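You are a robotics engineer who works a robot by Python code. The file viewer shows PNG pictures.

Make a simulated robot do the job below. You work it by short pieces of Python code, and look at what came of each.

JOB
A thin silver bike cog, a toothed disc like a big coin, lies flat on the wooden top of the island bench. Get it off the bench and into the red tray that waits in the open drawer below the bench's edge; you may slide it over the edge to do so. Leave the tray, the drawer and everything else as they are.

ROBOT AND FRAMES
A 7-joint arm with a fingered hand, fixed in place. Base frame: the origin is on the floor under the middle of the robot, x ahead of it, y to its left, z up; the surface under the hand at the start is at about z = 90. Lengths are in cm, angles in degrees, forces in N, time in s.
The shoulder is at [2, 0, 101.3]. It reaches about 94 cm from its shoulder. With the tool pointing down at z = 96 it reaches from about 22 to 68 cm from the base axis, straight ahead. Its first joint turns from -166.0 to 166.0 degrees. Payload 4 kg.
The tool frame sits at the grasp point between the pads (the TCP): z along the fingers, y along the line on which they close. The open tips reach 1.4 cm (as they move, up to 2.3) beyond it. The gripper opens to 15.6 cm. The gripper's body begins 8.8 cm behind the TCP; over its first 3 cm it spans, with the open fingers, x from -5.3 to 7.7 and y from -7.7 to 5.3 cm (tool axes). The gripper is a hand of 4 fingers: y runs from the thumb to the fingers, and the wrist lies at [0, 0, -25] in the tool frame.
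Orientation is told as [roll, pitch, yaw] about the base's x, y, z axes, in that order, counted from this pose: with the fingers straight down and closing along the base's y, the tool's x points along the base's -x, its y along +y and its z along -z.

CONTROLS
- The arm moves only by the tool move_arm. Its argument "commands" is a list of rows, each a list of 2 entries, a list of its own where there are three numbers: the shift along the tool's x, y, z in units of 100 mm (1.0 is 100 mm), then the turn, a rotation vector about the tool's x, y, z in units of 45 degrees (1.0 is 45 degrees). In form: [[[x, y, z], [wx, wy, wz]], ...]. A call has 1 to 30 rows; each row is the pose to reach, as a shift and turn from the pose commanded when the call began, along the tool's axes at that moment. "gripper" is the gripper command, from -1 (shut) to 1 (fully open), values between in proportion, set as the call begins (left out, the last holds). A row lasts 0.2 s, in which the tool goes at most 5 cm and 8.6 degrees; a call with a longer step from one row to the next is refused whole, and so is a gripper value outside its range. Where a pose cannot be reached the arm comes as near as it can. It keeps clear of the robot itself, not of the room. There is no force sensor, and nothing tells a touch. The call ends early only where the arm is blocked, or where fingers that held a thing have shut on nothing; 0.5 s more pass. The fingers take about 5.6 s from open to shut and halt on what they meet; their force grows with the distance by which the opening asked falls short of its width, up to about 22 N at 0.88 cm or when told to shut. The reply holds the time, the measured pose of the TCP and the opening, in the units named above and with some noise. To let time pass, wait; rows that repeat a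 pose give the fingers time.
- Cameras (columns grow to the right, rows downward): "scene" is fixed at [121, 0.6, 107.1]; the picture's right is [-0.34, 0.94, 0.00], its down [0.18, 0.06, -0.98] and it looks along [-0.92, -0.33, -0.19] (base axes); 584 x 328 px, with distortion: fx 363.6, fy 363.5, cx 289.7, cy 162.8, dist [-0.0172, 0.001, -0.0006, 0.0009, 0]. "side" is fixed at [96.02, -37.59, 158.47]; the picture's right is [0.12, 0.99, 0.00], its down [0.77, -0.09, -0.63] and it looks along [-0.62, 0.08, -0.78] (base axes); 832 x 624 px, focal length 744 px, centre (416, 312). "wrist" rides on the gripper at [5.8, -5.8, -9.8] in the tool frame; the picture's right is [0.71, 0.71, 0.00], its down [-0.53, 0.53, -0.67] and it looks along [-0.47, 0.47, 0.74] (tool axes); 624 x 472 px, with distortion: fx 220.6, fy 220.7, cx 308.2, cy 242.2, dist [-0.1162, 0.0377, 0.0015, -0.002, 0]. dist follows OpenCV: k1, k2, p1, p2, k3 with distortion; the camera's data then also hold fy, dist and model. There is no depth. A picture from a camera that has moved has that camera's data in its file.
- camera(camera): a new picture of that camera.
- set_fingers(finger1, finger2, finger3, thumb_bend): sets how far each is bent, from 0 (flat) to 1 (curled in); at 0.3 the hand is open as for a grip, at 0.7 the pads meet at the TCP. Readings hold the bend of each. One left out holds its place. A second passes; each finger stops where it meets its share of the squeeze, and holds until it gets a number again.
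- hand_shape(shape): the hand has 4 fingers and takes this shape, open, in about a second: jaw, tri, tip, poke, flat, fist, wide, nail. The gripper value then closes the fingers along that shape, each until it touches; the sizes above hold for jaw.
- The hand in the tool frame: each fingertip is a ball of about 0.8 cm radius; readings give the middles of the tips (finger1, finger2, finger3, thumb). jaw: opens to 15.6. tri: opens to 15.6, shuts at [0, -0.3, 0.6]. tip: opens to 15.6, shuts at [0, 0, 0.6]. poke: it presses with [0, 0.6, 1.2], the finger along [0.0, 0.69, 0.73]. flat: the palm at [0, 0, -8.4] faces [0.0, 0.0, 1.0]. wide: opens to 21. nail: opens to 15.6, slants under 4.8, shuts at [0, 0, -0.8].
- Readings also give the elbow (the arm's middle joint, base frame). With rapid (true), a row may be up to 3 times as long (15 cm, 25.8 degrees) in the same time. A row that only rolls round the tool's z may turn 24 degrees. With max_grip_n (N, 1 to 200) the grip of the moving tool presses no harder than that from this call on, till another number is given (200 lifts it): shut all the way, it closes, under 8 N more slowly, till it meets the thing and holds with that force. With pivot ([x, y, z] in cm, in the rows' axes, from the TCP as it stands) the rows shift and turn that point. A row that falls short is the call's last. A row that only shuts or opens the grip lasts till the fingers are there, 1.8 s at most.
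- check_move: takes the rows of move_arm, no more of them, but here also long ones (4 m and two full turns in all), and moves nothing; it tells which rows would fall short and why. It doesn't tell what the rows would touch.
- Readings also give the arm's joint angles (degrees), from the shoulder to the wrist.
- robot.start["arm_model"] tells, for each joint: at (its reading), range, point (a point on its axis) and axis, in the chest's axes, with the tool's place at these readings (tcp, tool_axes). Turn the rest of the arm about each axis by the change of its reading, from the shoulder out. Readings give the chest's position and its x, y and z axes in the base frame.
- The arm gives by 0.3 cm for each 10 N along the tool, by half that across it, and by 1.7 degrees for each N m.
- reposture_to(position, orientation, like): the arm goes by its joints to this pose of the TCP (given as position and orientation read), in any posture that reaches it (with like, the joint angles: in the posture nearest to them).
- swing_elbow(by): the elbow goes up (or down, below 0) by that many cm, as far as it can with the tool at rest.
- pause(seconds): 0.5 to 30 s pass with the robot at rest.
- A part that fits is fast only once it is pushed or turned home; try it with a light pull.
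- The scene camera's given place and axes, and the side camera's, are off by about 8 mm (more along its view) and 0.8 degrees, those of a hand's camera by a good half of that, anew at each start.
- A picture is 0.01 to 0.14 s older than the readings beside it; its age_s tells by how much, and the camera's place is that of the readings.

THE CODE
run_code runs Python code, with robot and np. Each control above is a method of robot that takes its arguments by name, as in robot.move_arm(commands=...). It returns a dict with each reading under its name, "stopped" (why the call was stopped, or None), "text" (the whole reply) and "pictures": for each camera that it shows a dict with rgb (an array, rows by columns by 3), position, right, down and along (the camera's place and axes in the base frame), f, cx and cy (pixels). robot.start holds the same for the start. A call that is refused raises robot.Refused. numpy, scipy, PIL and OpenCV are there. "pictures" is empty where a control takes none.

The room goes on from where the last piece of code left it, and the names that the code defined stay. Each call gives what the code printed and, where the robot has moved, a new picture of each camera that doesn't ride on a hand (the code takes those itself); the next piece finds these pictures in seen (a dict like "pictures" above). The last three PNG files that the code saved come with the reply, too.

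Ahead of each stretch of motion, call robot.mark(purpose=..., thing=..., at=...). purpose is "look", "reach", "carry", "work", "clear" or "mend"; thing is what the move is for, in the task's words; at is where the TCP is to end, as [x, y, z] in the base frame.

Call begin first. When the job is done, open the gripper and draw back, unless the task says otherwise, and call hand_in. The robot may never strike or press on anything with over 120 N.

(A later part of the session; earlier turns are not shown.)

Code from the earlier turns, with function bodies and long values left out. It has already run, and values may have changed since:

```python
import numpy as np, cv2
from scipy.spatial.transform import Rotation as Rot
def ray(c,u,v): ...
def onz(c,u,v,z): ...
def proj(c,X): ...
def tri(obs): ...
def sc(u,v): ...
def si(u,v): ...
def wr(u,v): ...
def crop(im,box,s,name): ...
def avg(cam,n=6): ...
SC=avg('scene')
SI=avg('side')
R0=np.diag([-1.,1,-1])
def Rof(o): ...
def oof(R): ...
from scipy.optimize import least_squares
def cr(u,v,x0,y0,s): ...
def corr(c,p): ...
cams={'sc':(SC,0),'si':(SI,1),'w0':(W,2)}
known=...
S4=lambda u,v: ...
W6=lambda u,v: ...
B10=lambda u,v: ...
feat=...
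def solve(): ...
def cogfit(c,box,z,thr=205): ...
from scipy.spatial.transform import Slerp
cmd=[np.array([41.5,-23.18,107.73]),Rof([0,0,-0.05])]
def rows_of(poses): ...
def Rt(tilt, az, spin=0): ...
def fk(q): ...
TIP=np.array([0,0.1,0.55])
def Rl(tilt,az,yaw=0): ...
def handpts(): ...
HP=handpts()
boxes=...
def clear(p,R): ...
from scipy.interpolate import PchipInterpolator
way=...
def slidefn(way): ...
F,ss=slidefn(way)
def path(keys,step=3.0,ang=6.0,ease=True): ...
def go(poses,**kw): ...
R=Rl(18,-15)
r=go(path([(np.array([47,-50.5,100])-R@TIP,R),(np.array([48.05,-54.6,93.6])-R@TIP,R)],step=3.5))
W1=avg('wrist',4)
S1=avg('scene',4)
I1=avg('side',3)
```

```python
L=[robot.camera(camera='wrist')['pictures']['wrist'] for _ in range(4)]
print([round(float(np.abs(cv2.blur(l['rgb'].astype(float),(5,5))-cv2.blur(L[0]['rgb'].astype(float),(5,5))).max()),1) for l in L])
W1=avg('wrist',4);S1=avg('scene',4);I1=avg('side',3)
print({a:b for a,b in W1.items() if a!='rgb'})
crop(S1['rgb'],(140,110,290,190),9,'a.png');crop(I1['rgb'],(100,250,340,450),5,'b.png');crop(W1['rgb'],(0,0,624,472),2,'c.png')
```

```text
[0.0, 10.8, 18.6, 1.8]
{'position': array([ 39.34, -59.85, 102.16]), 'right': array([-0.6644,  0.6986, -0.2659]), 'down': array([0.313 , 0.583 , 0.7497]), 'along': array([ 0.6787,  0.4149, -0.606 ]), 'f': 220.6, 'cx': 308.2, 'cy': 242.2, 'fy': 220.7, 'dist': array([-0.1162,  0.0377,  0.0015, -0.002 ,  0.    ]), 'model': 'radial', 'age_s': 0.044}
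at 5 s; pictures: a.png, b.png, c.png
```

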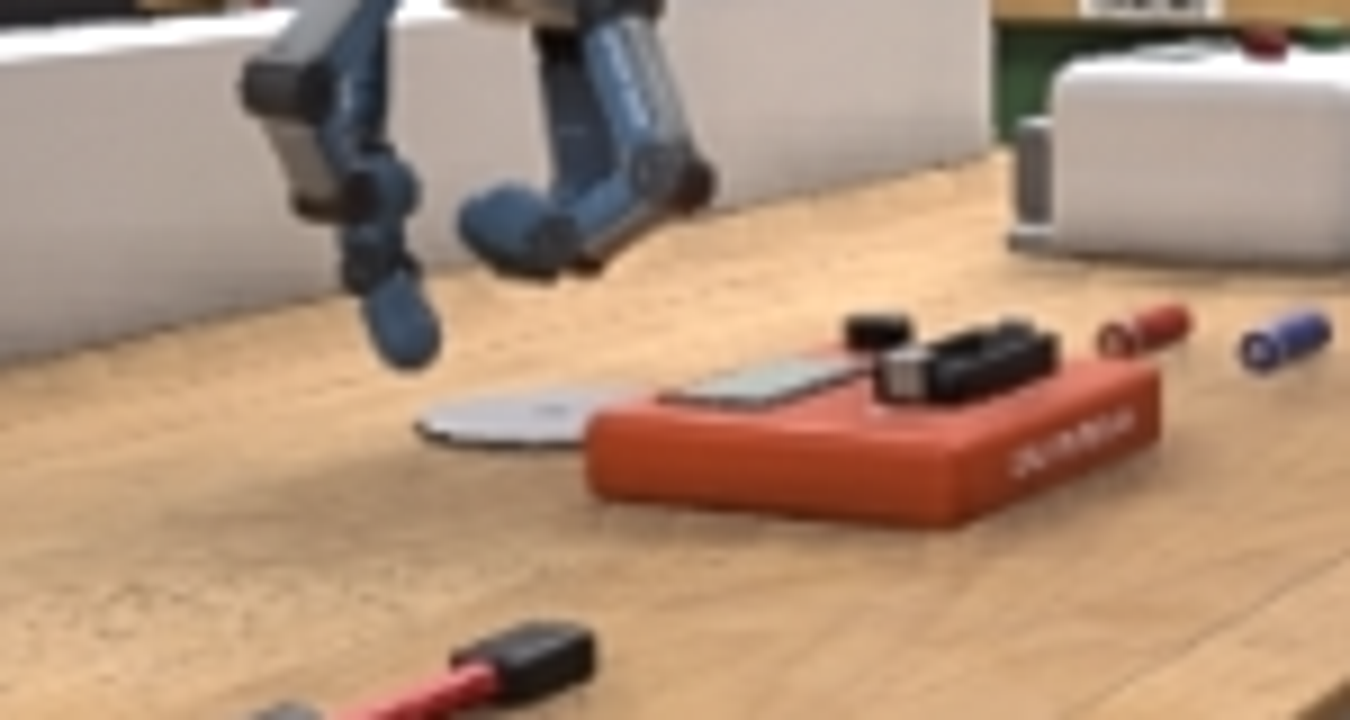

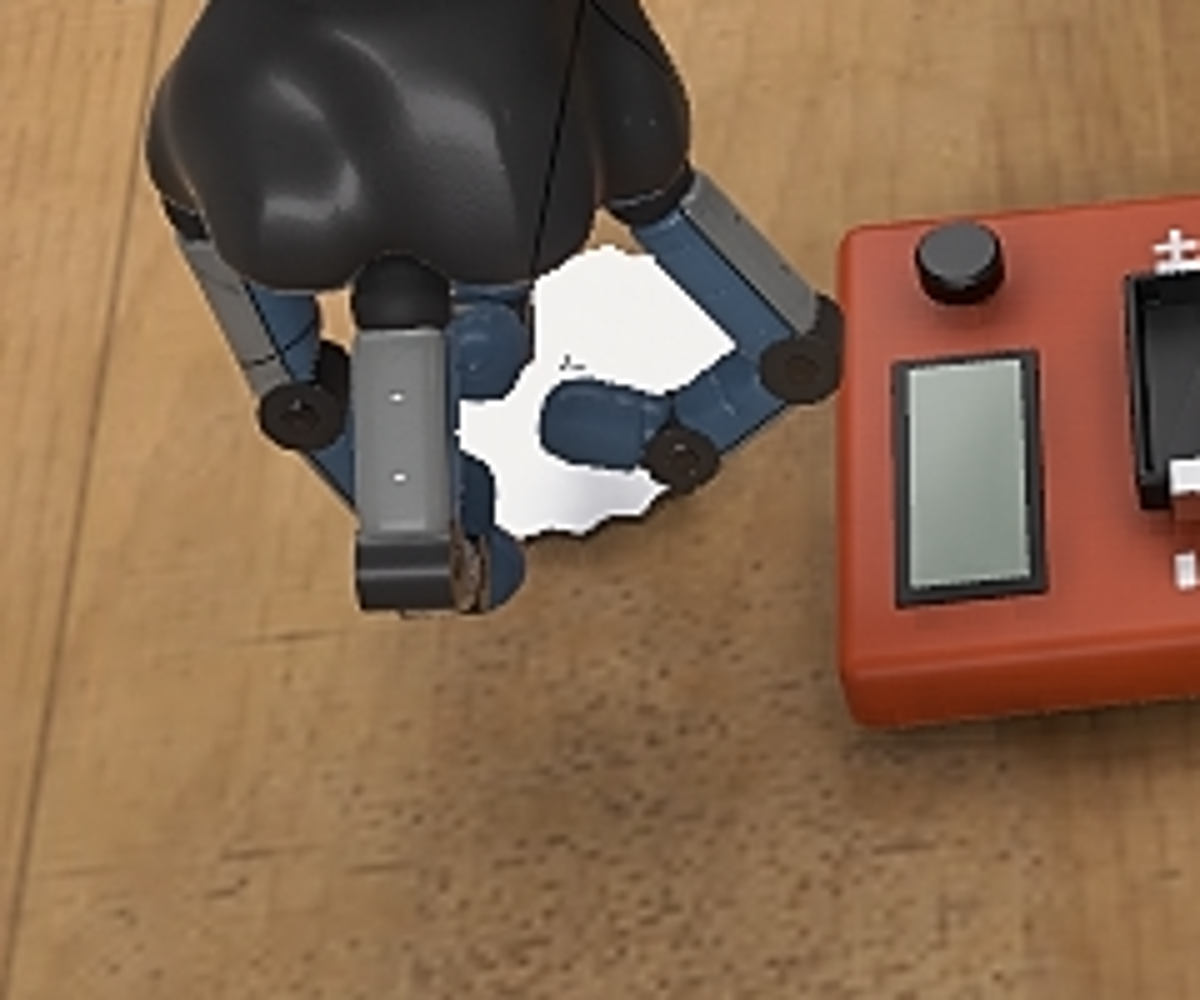

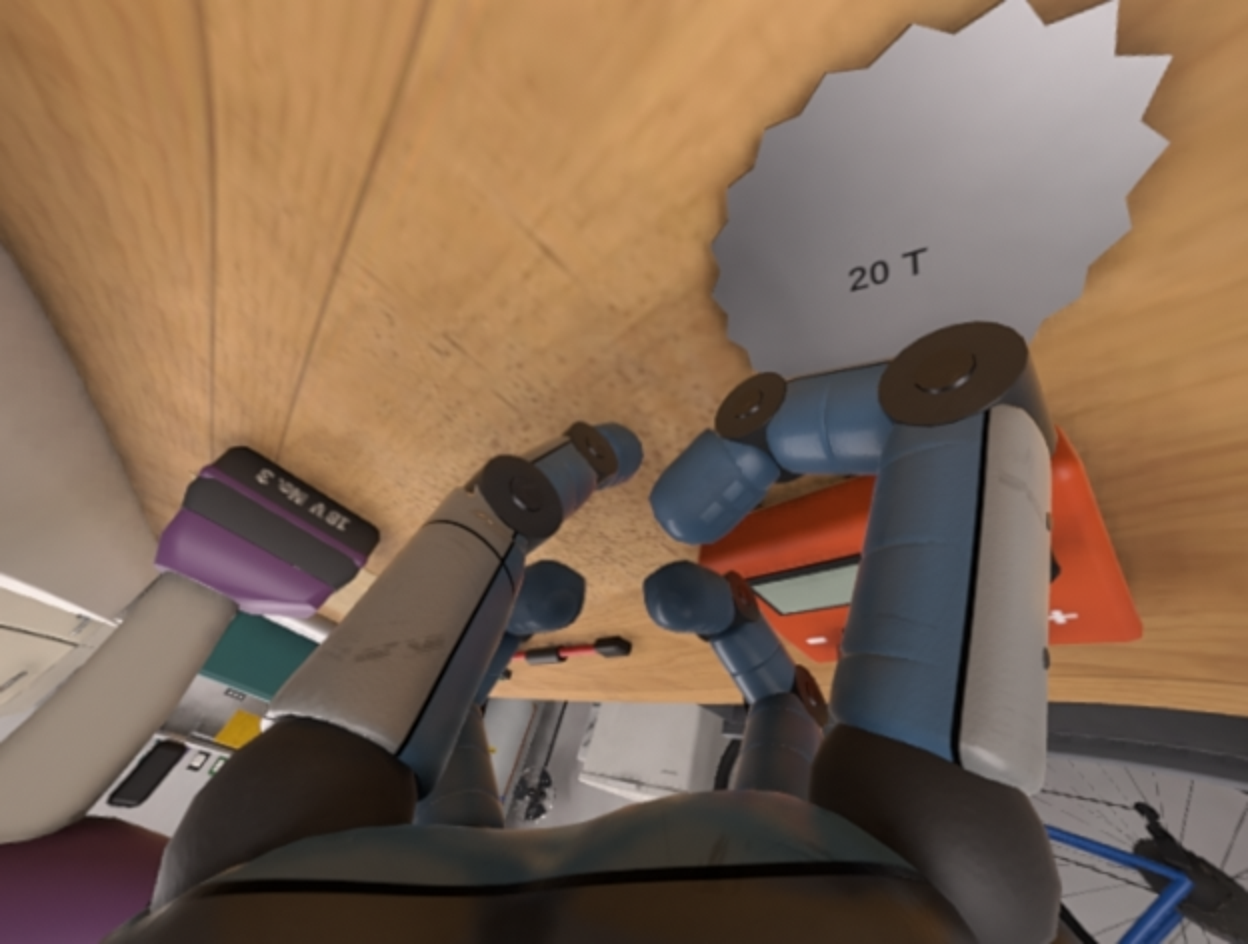

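```python
cams['w1']=(W1,2)
tp=np.array(r['position'])+Rof(r['orientation'])@np.array([0,0,0.68]);print(tp)
A9=lambda u,v:cr(u,v,140,110,9);B5=lambda u,v:cr(u,v,100,250,5);C2=lambda u,v:cr(u,v,0,0,2)
known+= [('sc',tp,A9(408,338),.5),('si',tp,B5(488,570),1.0),('w1',tp,C2(617,452),1.5)]
feat['cogT']={'sc':A9(562,409),'si':B5(571,364),'w1':C2(914,259)}
feat['minus']['w1']=C2(817,640)
feat['plus']={'si':B5(1176,247),'w1':C2(1061,617)}
feat['lcd2']={'si':B5(909,588),'w1':C2(752,582),'sc':A9(676,396)}
feat['conn']['w1']=C2(613,647);feat['conn']['w0']=C2(228,409)
x=solve()
CS,CI,CW=corr(SC,x[:6]),corr(SI,x[6:12]),corr(W1,x[12:18]);zt=x[20]
teeth=[(712,294),(712,244),(727,188),(765,130),(826,74),(913,24),(1172,56),(1169,143),(1131,227),(1083,297),(727,338)]
for z in (90.0,90.25,90.5):
    Q=np.array([onz(CW,*C2(*t),z)[:2] for t in teeth])
    s=least_squares(lambda p:np.linalg.norm(Q-p[:2],axis=1)-p[2],np.r_[Q.mean(0),4]);print(z,s.x.round(2),s.fun.round(2))
t0=[(467,172),(568,170),(676,198),(756,245),(808,314),(830,402),(820,493),(775,582),(697,664),(602,718),(478,757),(366,758),(258,730),(180,680),(125,602),(107,517),(129,421),(181,332),(258,260),(355,207)]
Q=np.array([onz(CI,*cr(*t,150,330,9),zt+.25)[:2] for t in t0])
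s=least_squares(lambda p:np.linalg.norm(Q-p[:2],axis=1)-p[2],np.r_[Q.mean(0),4]);print(s.x.round(2))
```

```text
[ 48.0320135  -54.72395736  93.42294579]
cost 28.161142917256864 max 8.596547793942234
[[-0.64 -0.37  0.22 -0.55 -0.78 -0.41]
 [ 0.33 -0.28 -0.5  -0.01  0.31  0.15]
 [ 0.18  0.04  0.38 -0.01 -0.03  0.53]]
edge [-2.2961e+01 -1.0000e-03  8.9948e+01] [0.08  0.003 0.121]
cog [ 48.17 -54.84  90.2 ] [0.15 0.13 0.13]
gf [45.98  2.78 70.25] [0.22 0.14 0.22]
yf [51.51  2.81 70.3 ] [0.22 0.14 0.21]
bf [58.72  3.34 70.32] [0.22 0.14 0.23]
rf [64.9   2.69 70.4 ] [0.22 0.19 0.35]
bat [40.3   3.51 75.79] [0.21 0.14 0.21]
bbat [35.32  3.32 74.57] [0.23 0.21 0.31]
knob [ 40.55 -44.42  93.47] [0.21 0.11 0.2 ]
conn [ 67.14 -37.96  90.97] [0.1  0.1  0.14]
lcd1 [ 49.37 -43.1   92.7 ] [0.09 0.08 0.11]
minus [ 49.47 -39.74  92.56] [0.08 0.08 0.08]
dfront [30.05  8.28 85.09] [0.3  0.18 0.23]
nozzle [ 75.79 -49.62 111.55] [0.13 0.14 0.16]
cogT [ 39.69 -53.69  90.2 ] [0.06 0.09 0.13]
plus [ 40.2  -39.51  92.55] [0.07 0.1  0.09]
lcd2 [ 49.21 -45.81  92.62] [0.11 0.1  0.08]
90.0 [ 40.27 -53.66   4.43] [-0.01 -0.03  0.02  0.01  0.01  0.01 -0.01 -0.01 -0.02  0.04  0.01]
90.25 [ 40.26 -53.79   4.34] [-0.01 -0.03  0.02  0.01  0.01  0.01 -0.01 -0.01 -0.02  0.04  0.01]
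90.5 [ 40.24 -53.91   4.25] [-0.01 -0.03  0.02  0.01  0.01  0.01 -0.01 -0.01 -0.02  0.04  0.01]
[ 48.06 -54.78   4.35]
at 5 s; pictures: none, as the robot has not moved
```

```python
TIP=np.array([0,0,0.66])
way=[((40.26,-53.78),11,-5),((44,-54.6),14,-10),((48,-54.9),18.5,-14),((52,-54.9),24,-15),((55.8,-53.6),26,-36),((58.1,-50.5),25,-62),((58.5,-46),24,-80),((58.4,-40),24,-90),((58.2,-33),25,-90),((57.5,-24.2),27,-90)]
F,ss=slidefn(way)
mn=9
for s in np.arange(0,ss[-1],1.0):
    a=F(s);R=Rl(a[2],a[3]);p=np.r_[a[:2],91.05]-R@TIP
    mn=min(mn,min(clear(p,R).values()))
    if s<10:print(a.round(1),round(np.linalg.norm(p-25*R[:,2]-[2,0,101.3]),1),clear(p,R))
print(mn,ss)
assert mn>0.6
R=Rl(11,-5);c0=np.array([40.26,-53.78]);ZP=90.78
robot.mark(purpose='reach',thing='bike cog',at=list(map(float,np.r_[c0,ZP]-R@TIP)))
ps=path([(np.r_[c0+[1.5,-.2],93.2]-R@TIP,R),(np.r_[c0,91.9]-R@TIP,R)],step=2.0)+[(np.r_[c0,z]-R@TIP,R) for z in(91.45,91.1,90.9,ZP)]
r=go(ps)
def look(n=2):
    global W2,S2,I2
    W2=corr(avg('wrist',1),x[12:18]);S2=corr(avg('scene',n),x[:6]);I2=corr(avg('side',n),x[6:12])
def around(c,X,hw,hh,s,name):
    u,v=proj(c,X)[0].round().astype(int);b=(u-hw,v-hh,u+hw,v+hh);crop(c['rgb'],b,s,name);print(name,b,s)
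look();around(S2,np.r_[c0,92],60,35,10,'a.png');crop(W2['rgb'],(0,0,624,472),2,'c.png')
print(np.array(r['position'])+Rof(r['orientation'])@r['fingertips'][3])
```

```text
[ 40.3 -53.8  11.   -5. ] 64.7 {'tester': 1.2, 'holder': 5.3, 'knob': 1.8, 'conn': 23.8, 'gun': 24.7, 'top': 2.3}
[ 41.2 -54.1  11.7  -6.4] 65.1 {'tester': 1.4, 'holder': 5.4, 'knob': 1.9, 'conn': 23.3, 'gun': 23.9, 'top': 2.2}
[ 42.2 -54.3  12.4  -7.8] 65.5 {'tester': 1.5, 'holder': 5.6, 'knob': 2.0, 'conn': 22.8, 'gun': 23.0, 'top': 2.1}
[ 43.2 -54.5  13.3  -9. ] 65.9 {'tester': 1.5, 'holder': 5.7, 'knob': 2.0, 'conn': 22.3, 'gun': 22.1, 'top': 2.1}
[ 44.2 -54.6  14.2 -10.2] 66.1 {'tester': 1.6, 'holder': 5.8, 'knob': 2.2, 'conn': 21.7, 'gun': 21.2, 'top': 2.0}
[ 45.2 -54.7  15.2 -11.4] 66.3 {'tester': 1.6, 'holder': 5.8, 'knob': 2.7, 'conn': 21.2, 'gun': 20.3, 'top': 1.9}
[ 46.2 -54.8  16.3 -12.5] 66.5 {'tester': 1.5, 'holder': 5.8, 'knob': 3.2, 'conn': 20.7, 'gun': 19.5, 'top': 1.8}
[ 47.2 -54.9  17.5 -13.5] 66.6 {'tester': 1.5, 'holder': 5.8, 'knob': 3.8, 'conn': 20.2, 'gun': 18.6, 'top': 1.7}
[ 48.2 -54.9  18.7 -14.1] 66.7 {'tester': 1.4, 'holder': 5.8, 'knob': 4.5, 'conn': 19.7, 'gun': 17.7, 'top': 1.6}
[ 49.2 -54.9  20.2 -14.3] 66.8 {'tester': 1.3, 'holder': 5.7, 'knob': 5.3, 'conn': 19.0, 'gun': 16.9, 'top': 1.5}
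0.7 [ 0.          3.82883794  7.84007217 11.84007217 15.85628929 19.71634111
 24.23408391 30.23491718 37.23777374 46.06557075]
11 rows; stopped None | cmd [ 40.13 -53.77  91.43] [ -1.  -11.    0.1] | got [40.22, -53.75, 91.89] [-1.3, -11.0, 0.1] w 0.01
  tips [[2.27, -0.01, -3.2], [-0.02, 2.22, -3.25], [-2.37, 0.02, -3.19], [0.03, 0.22, 0.48]] bend [0.76, 0.76, 0.76, 0.9] q [-93.2, -66.0, -105.9, 55.1, 123.7, -81.8, 55.1] elbow [7.08, -29.8, 113.41]
a.png (np.int64(146), np.int64(113), np.int64(266), np.int64(183)) 10
[ 40.28270333 -53.54083679  91.40831645]
at 8 s; pictures: scene, side, a.png, c.png
```

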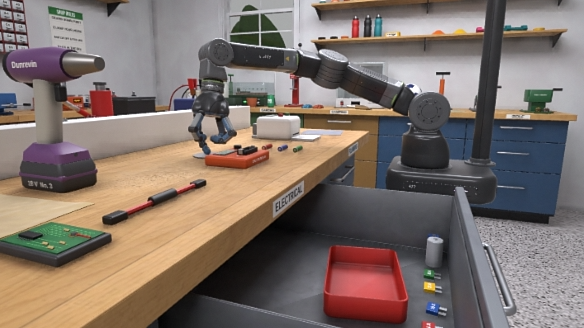

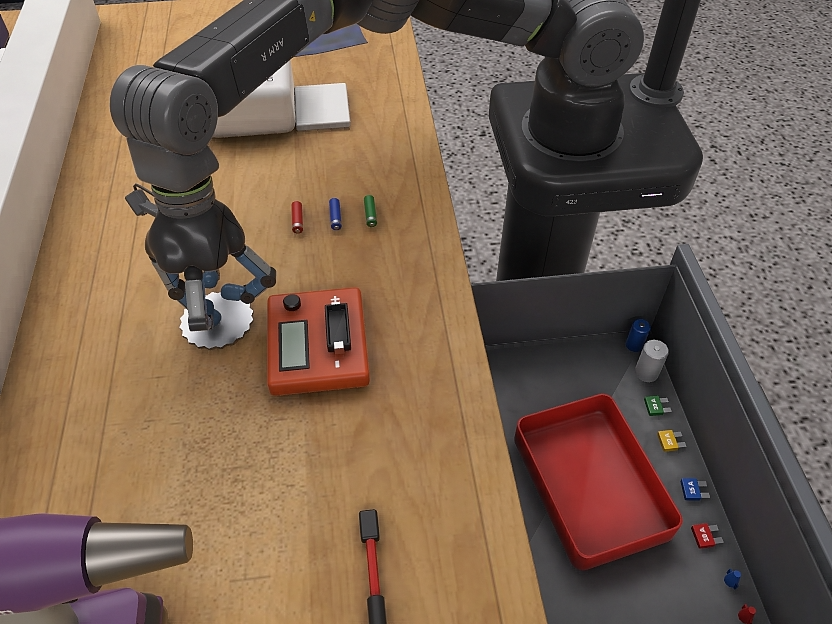

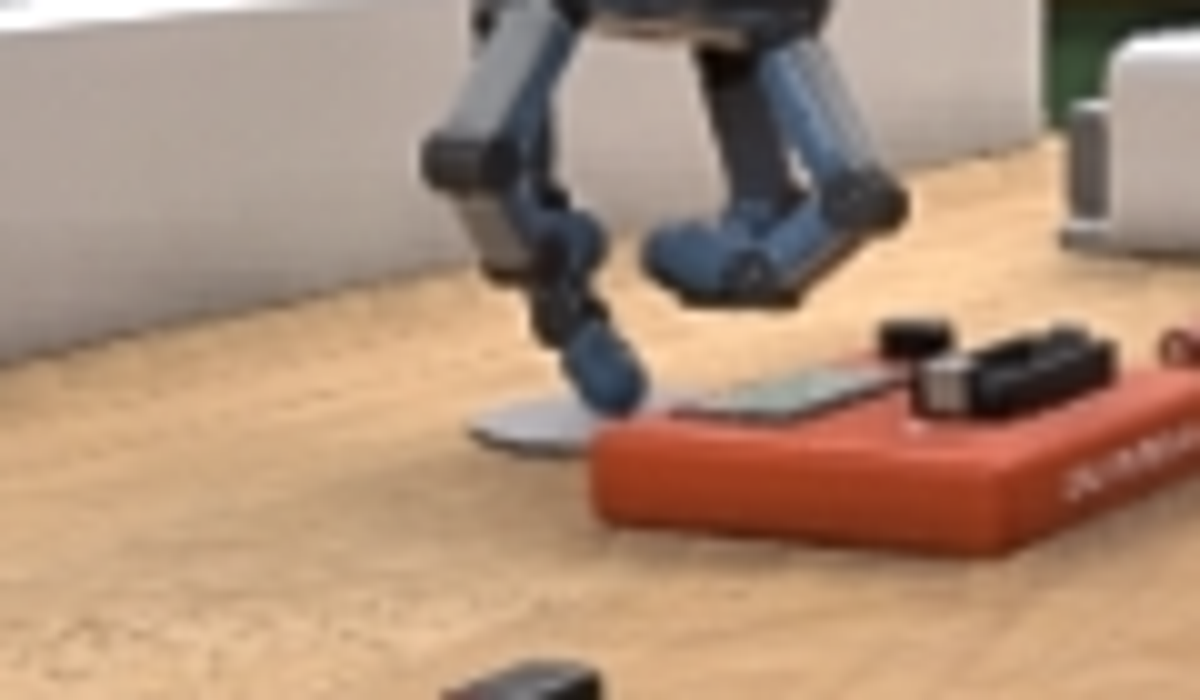

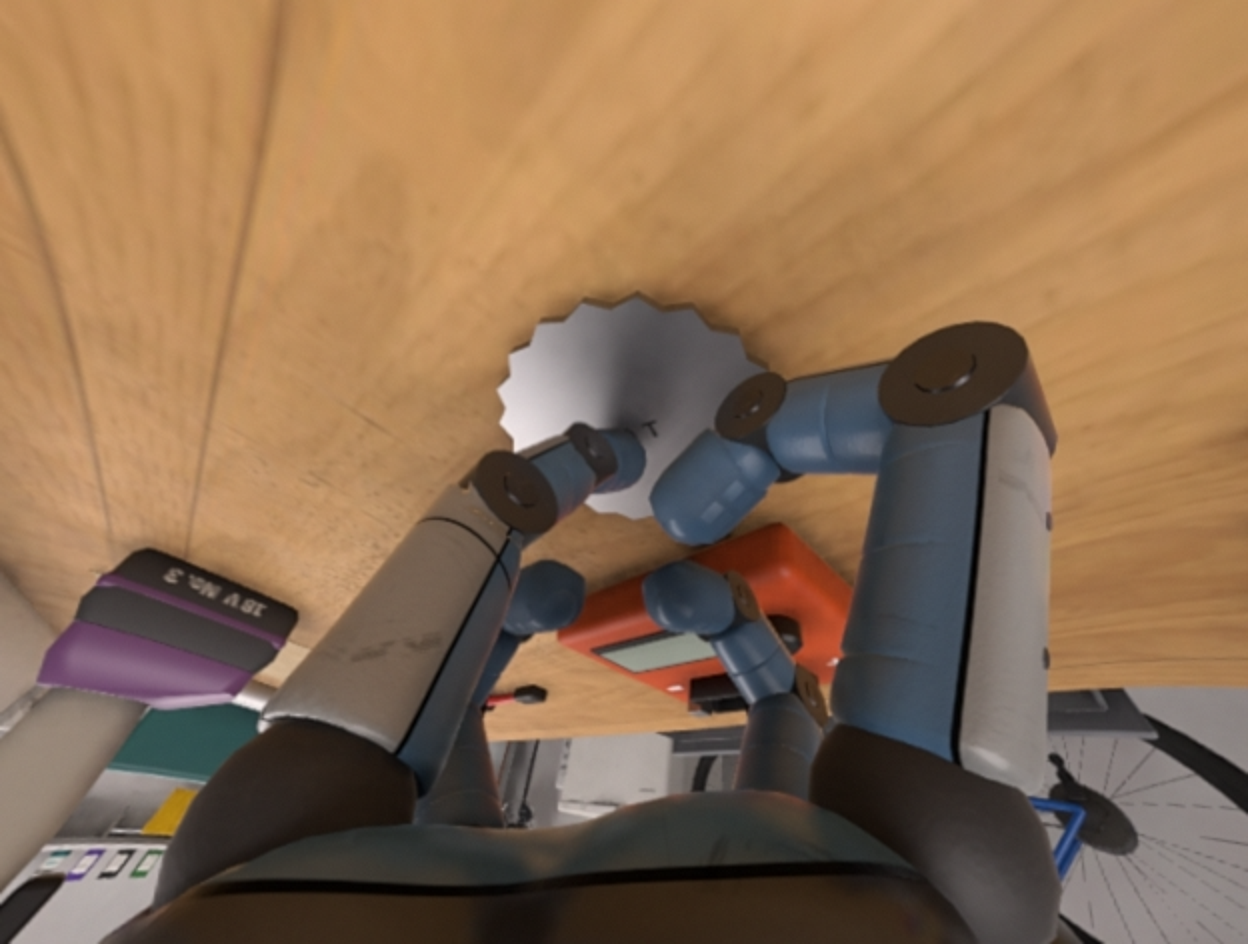

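```python
def slide(s0,s1,z0,z1,step=1.2,off0=(0,0),off1=(0,0)):
    n=int(np.ceil((s1-s0)/step))+2;w=np.ones(n);w[0]=w[-1]=.3;w[1]=w[-2]=.7
    T=np.cumsum(w)/w.sum();out=[]
    for i,t in enumerate(T):
        a=F(s0+t*(s1-s0));R=Rl(a[2],a[3]);z=z0+(z1-z0)*min(1,(i+1)/2)
        out.append((np.r_[a[:2]+np.array(off0)*(1-t)+np.array(off1)*t,z]-R@TIP,R))
    return out
ps=slide(0,19.0,ZP,91.05);ZP=91.05
print(robot.check_move(commands=rows_of(ps))['text'][:80])
robot.mark(purpose='work',thing='bike cog',at=list(map(float,ps[-1][0])))
r=go(ps)
tp=np.array(r['position'])+Rof(r['orientation'])@r['fingertips'][3];print(tp)
look();around(S2,tp,60,35,10,'a.png');around(I2,tp,110,90,5,'b.png');crop(W2['rgb'],(0,0,624,472),2,'c.png')
```

```text
every row is in reach
fingertips at the last pose, as now bent (base frame): [[5
18 rows; stopped None | cmd [ 57.75 -50.91  91.65] [-21.7 -13.1   2.5] | got [57.75, -50.92, 91.68] [-21.9, -13.0, 2.5] w 0.01
  tips [[2.27, -0.01, -3.2], [-0.02, 2.22, -3.25], [-2.37, 0.02, -3.19], [-0.01, -0.03, 0.69]] bend [0.76, 0.76, 0.76, 0.91] q [-118.3, -67.0, -115.8, 45.3, 108.3, -69.3, 71.0] elbow [19.38, -25.5, 112.66]
[ 57.91353798 -51.19832814  91.0693538 ]
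a.png (np.int64(111), np.int64(130), np.int64(231), np.int64(200)) 10
b.png (np.int64(121), np.int64(362), np.int64(341), np.int64(542)) 5
at 12 s; pictures: scene, side, a.png, b.png, c.png
```

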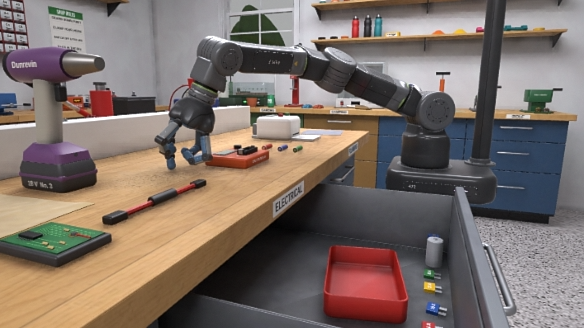

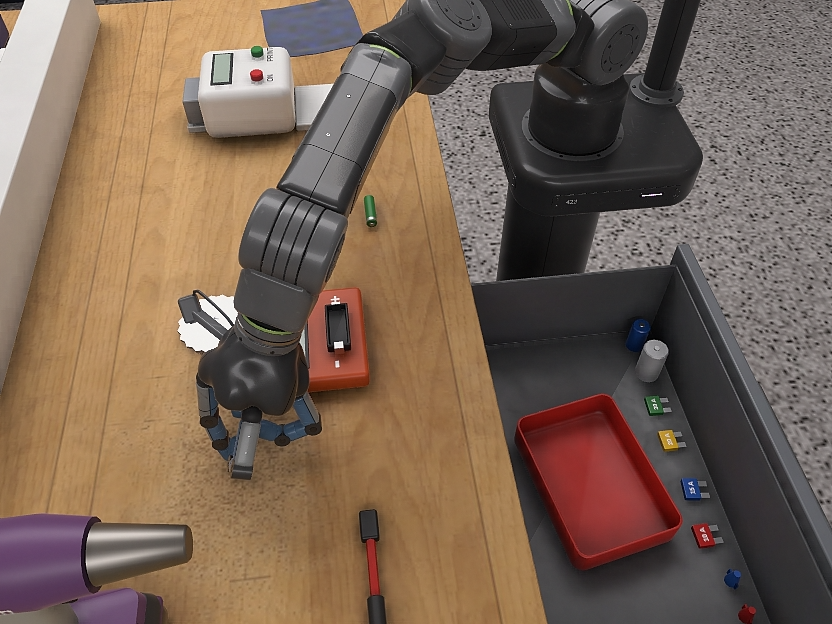

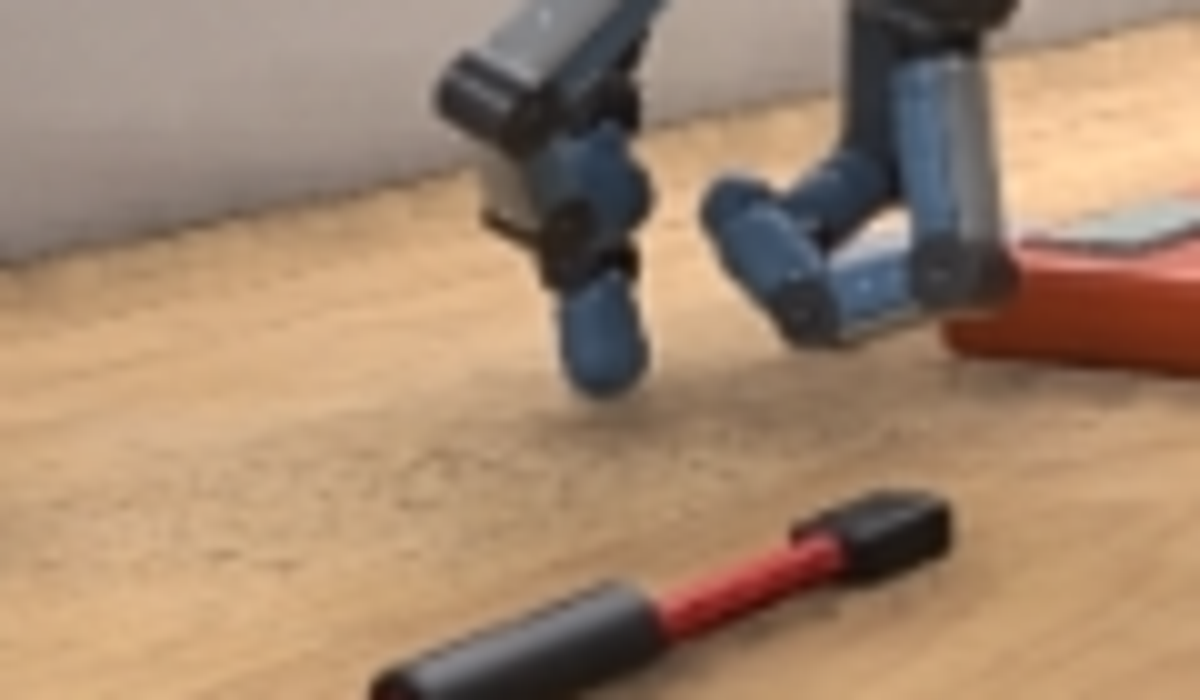

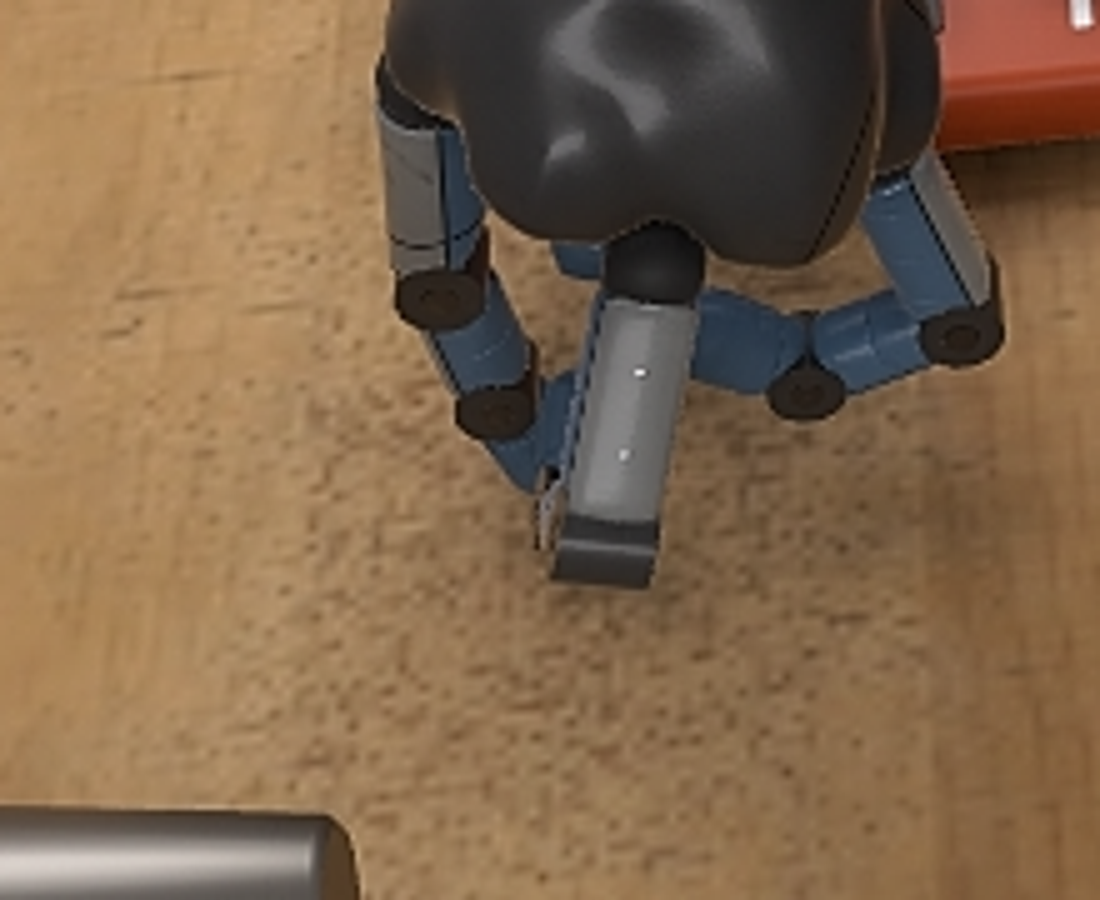

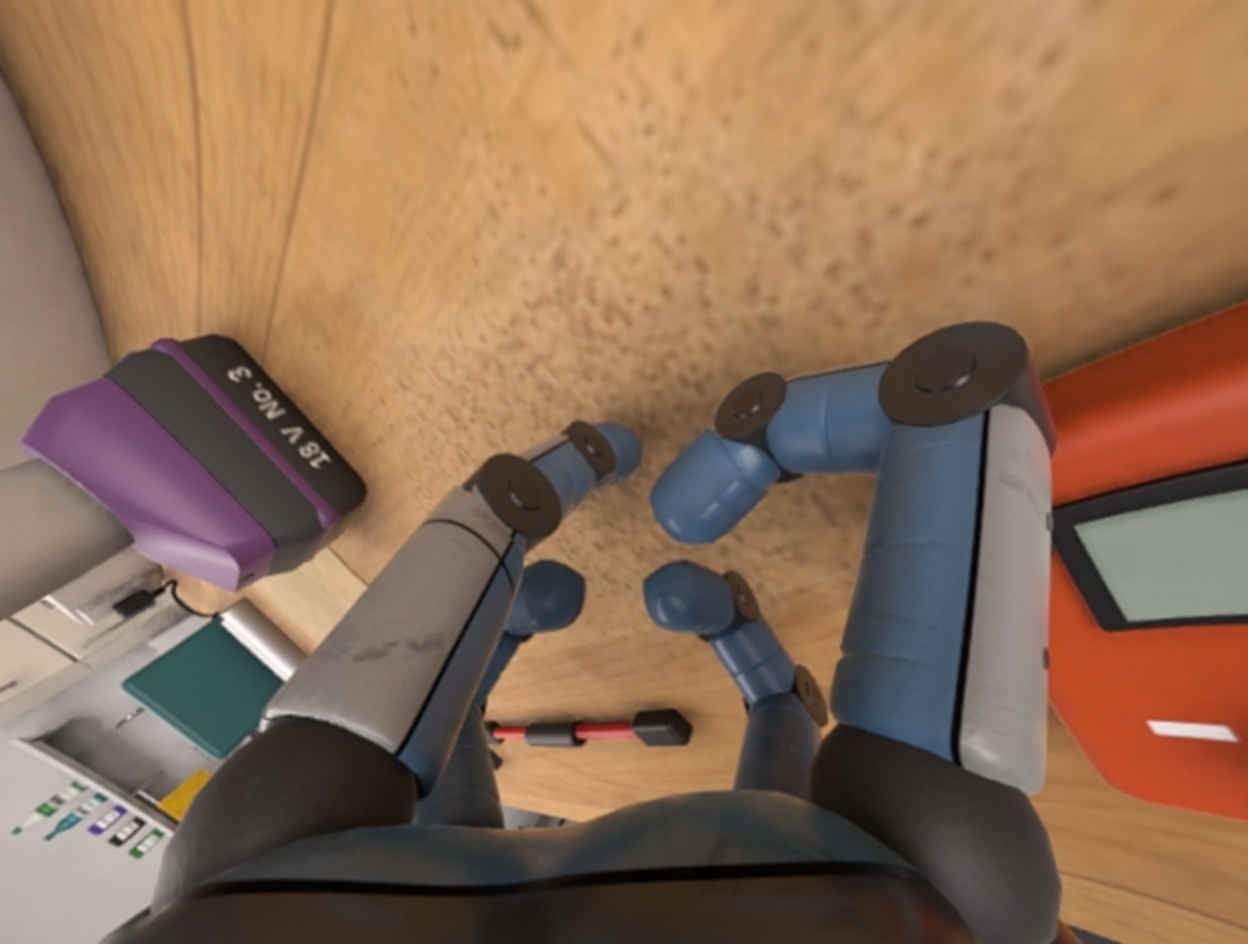

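```python
around(I2,[40.5,-54,90.3],55,45,10,'a.png')
crop(SI['rgb'],(250,180,400,320),8,'b.png')
for z in (90,90.3):
    print('batt ends',[onz(CI,*si(*p)[1:],z+.7).round(2) for p in [(595,461),(672,455),(743,449)]])
    print('tester far',[onz(CI,*si(*p)[1:],z+2.4).round(2) for p in [(545,589),(715,574)]])
CW1=corr(W1,x[12:18])
print('tester corner from wrist',onz(CW1,*C2(1060,428),90.1).round(2),onz(CW1,*C2(1140,632),92.4).round(2))
for p,R in [([40.7,-54,92.4],Rl(0,0,45)),([40.7,-54,94.5],Rl(0,0,45)),([40.7,-54,95],Rl(4,-55,45)),([32.5,-50,92.4],Rl(0,0,45)),([33,-30,92.4],Rl(0,0,45)),([48,-24,92.4],Rl(0,0,45))]:
    print(p,robot.check_move(commands=rows_of([(p,R)]))['text'][:110].split('\n')[0])
```

```text
a.png (np.int64(157), np.int64(280), np.int64(267), np.int64(370)) 10
batt ends [array([ 26.51, -43.7 ,  90.7 ]), array([ 26.57, -38.74,  90.7 ]), array([ 26.59, -34.13,  90.7 ])]
tester far [array([ 38.45, -46.72,  92.4 ]), array([ 38.52, -36.77,  92.4 ])]
batt ends [array([ 26.81, -43.67,  91.  ]), array([ 26.88, -38.74,  91.  ]), array([ 26.9 , -34.15,  91.  ])]
tester far [array([ 38.71, -46.68,  92.7 ]), array([ 38.78, -36.78,  92.7 ])]
tester corner from wrist [ 38.32 -46.43  90.1 ] [ 38.51 -37.66  92.4 ]
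[40.7, -54, 92.4] every row is in reach
[40.7, -54, 94.5] every row is in reach
[40.7, -54, 95] every row is in reach
[32.5, -50, 92.4] every row is in reach
[33, -30, 92.4] every row is in reach
[48, -24, 92.4] every row is in reach
at 12 s; pictures: scene, side, a.png, b.png
```

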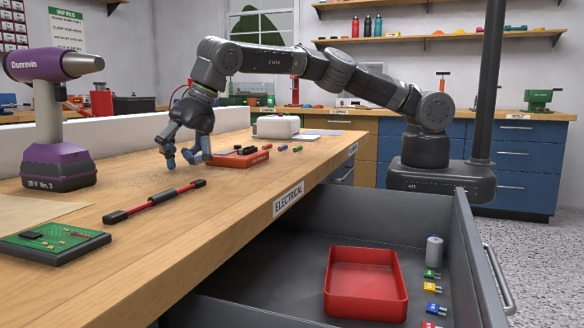

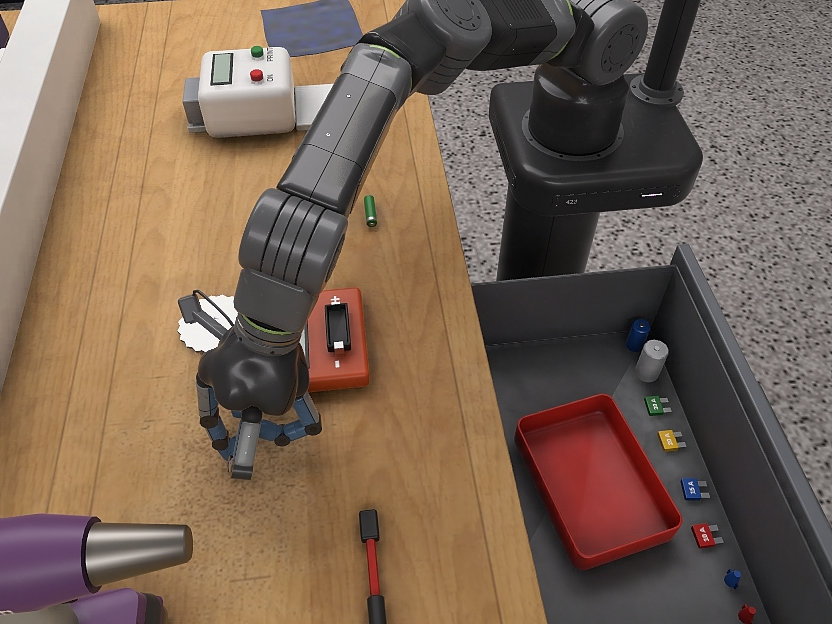

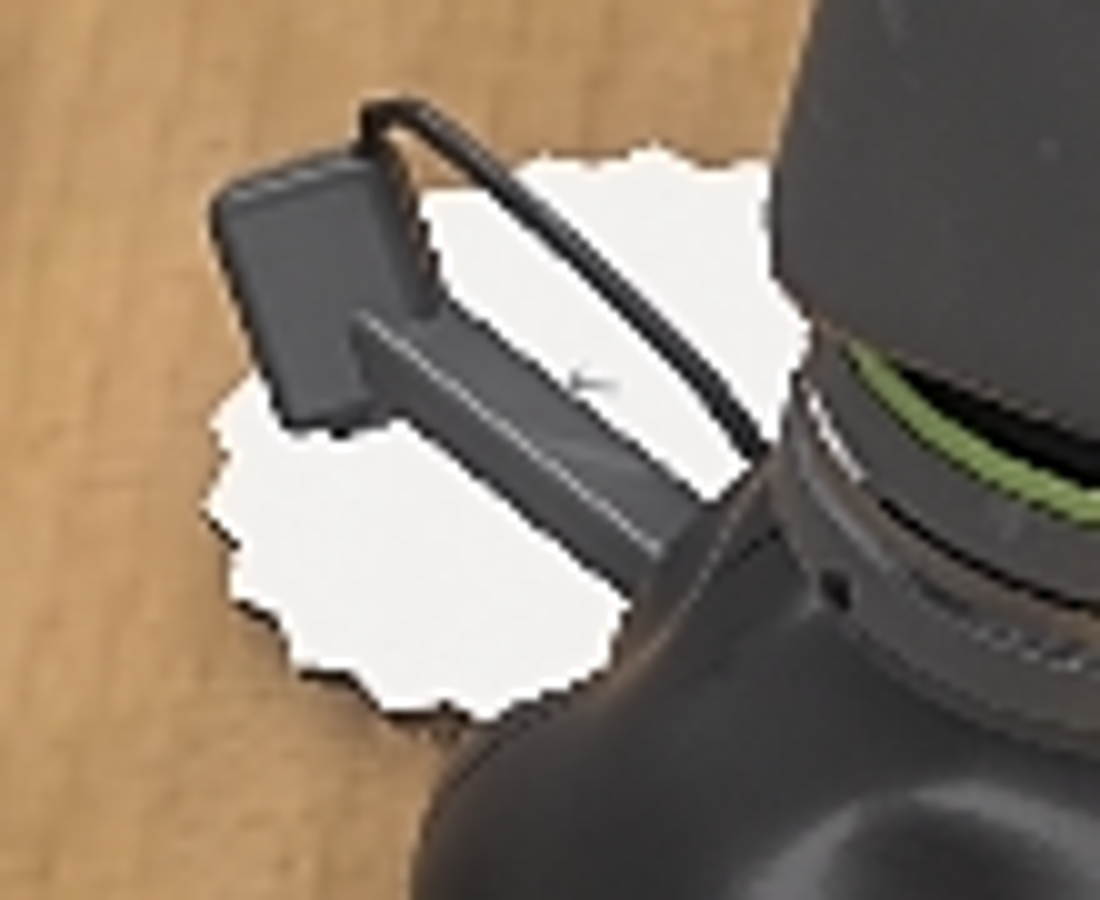

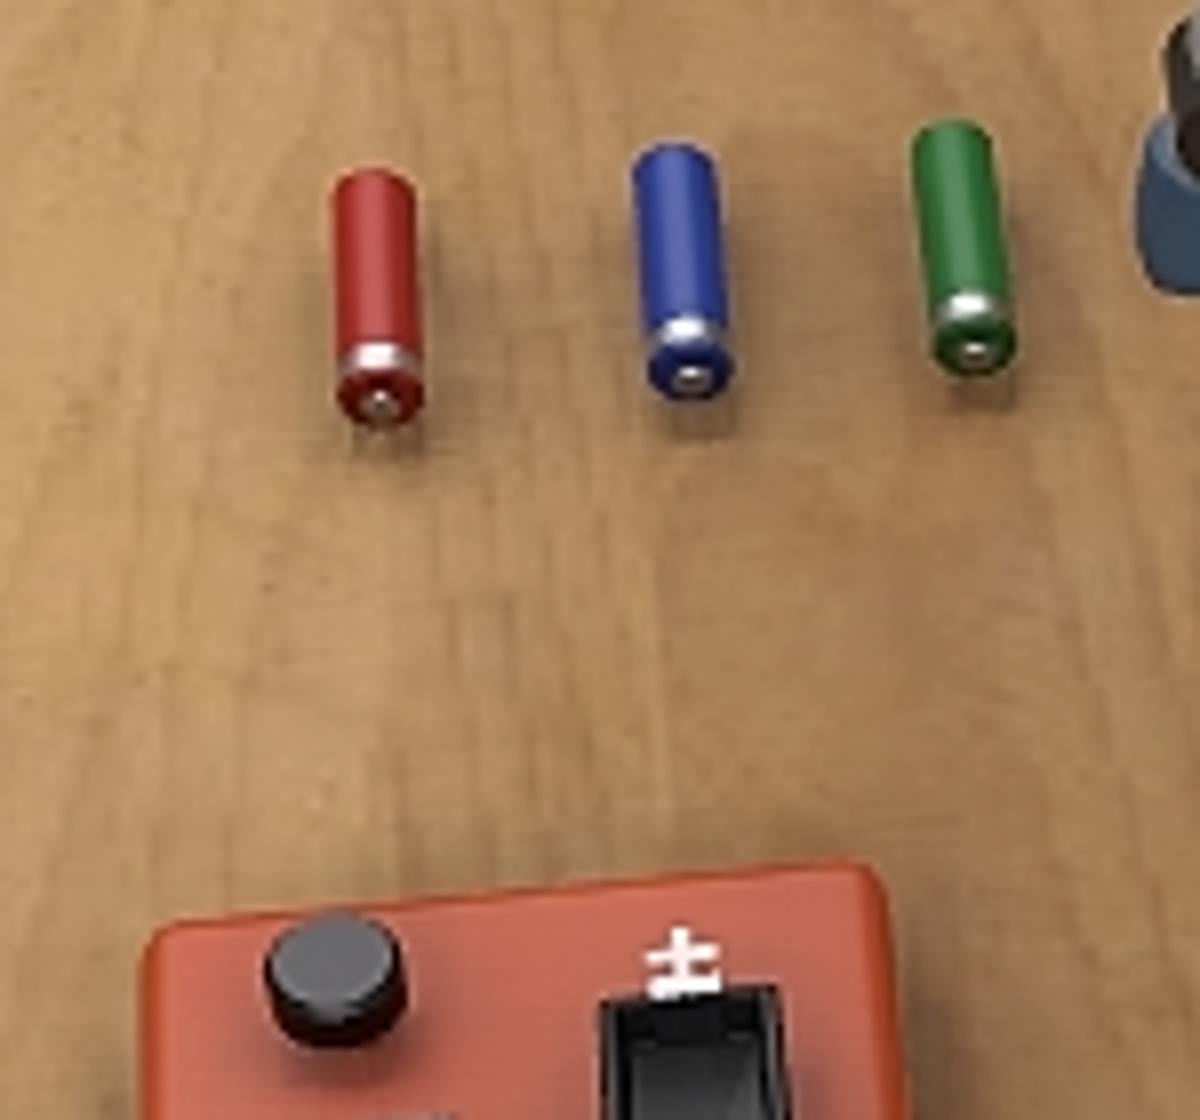

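```python
def circ(c,pts,z,R=None):
    Q=np.array([onz(c,*t,z)[:2] for t in pts])
    if R: s=least_squares(lambda p:np.linalg.norm(Q-p[:2],axis=1)-R,Q.mean(0))
    else: s=least_squares(lambda p:np.linalg.norm(Q-p[:2],axis=1)-p[2],np.r_[Q.mean(0),4])
    return s.x.round(2),round(float(np.abs(s.fun).max()),2)
c1=circ(I2,[cr(*t,157,280,10) for t in [(545,155),(657,145),(210,422),(203,512),(229,598),(292,668),(383,711),(485,720)]],90.22,4.35);print(c1);c1=c1[0]
robot.mark(purpose='mend',thing='bike cog',at=[float(c1[0]),float(c1[1]),94.2])
ps=path([([55.5,-50.5,95.5],Rl(24,-55,4)),([46,-52.5,98.5],Rl(13,-55,28)),([42,-53.5,98.0],Rl(8,-55,40))],step=3,ang=7)
t=robot.check_move(commands=rows_of(ps))['text'];print(t[:100]);assert t.startswith('every')
print(min(min(clear(p,R).values()) for p,R in ps))
r=go(ps)
r=robot.hand_shape(shape='jaw');print(r['width'],r['fingertips'])
gv=lambda w:w/15.6*2-1
ps=path([(np.r_[c1,94.6],Rl(1.5,-55,45))],step=.4)
r=go(ps,gripper=gv(9.8))
look();around(S2,np.r_[c1,92],60,35,10,'a.png');around(I2,np.r_[c1,92],110,90,5,'b.png');crop(W2['rgb'],(0,0,624,472),2,'c.png')
```

```text
(array([ 40.04, -53.77]), 0.12)
every row is in reach
fingertips at the last pose, as now bent (base frame): [[40.0, -54.6, 101.2], 
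1.9
10 rows; stopped None | cmd [ 42.  -53.5  98. ] [-8.   0.7 40. ] | got [41.99, -53.43, 97.96] [-7.9, 0.5, 39.8] w 0.01
  tips [[2.27, -0.01, -3.2], [-0.02, 2.22, -3.25], [-2.37, 0.02, -3.19], [-0.01, -0.03, 0.69]] bend [0.76, 0.76, 0.76, 0.91] q [-103.2, -63.4, -105.1, 43.7, 116.4, -91.9, 15.6] elbow [12.29, -28.03, 114.92]
15.47 [[8.45, -0.07, 0.68], [0.01, 8.45, 0.65], [-8.34, -0.05, 0.67], [0.07, -8.11, 0.93]]
12 rows; stopped None | cmd [ 40.04 -53.77  94.6 ] [-1.5  0.3 45. ] | got [40.14, -53.78, 94.74] [-1.5, 0.3, 44.9] w 9.81
  tips [[5.79, 0.0, 0.7], [-0.02, 5.69, 0.55], [-5.67, -0.07, 0.69], [-0.01, -5.73, 0.64]] bend [0.45, 0.45, 0.45, 0.45] q [-105.7, -67.8, -106.0, 37.2, 115.4, -97.0, 6.7] elbow [13.73, -28.54, 112.82]
a.png (np.int64(147), np.int64(113), np.int64(267), np.int64(183)) 10
b.png (np.int64(101), np.int64(223), np.int64(321), np.int64(403)) 5
at 18 s; pictures: scene, side, a.png, b.png, c.png
```

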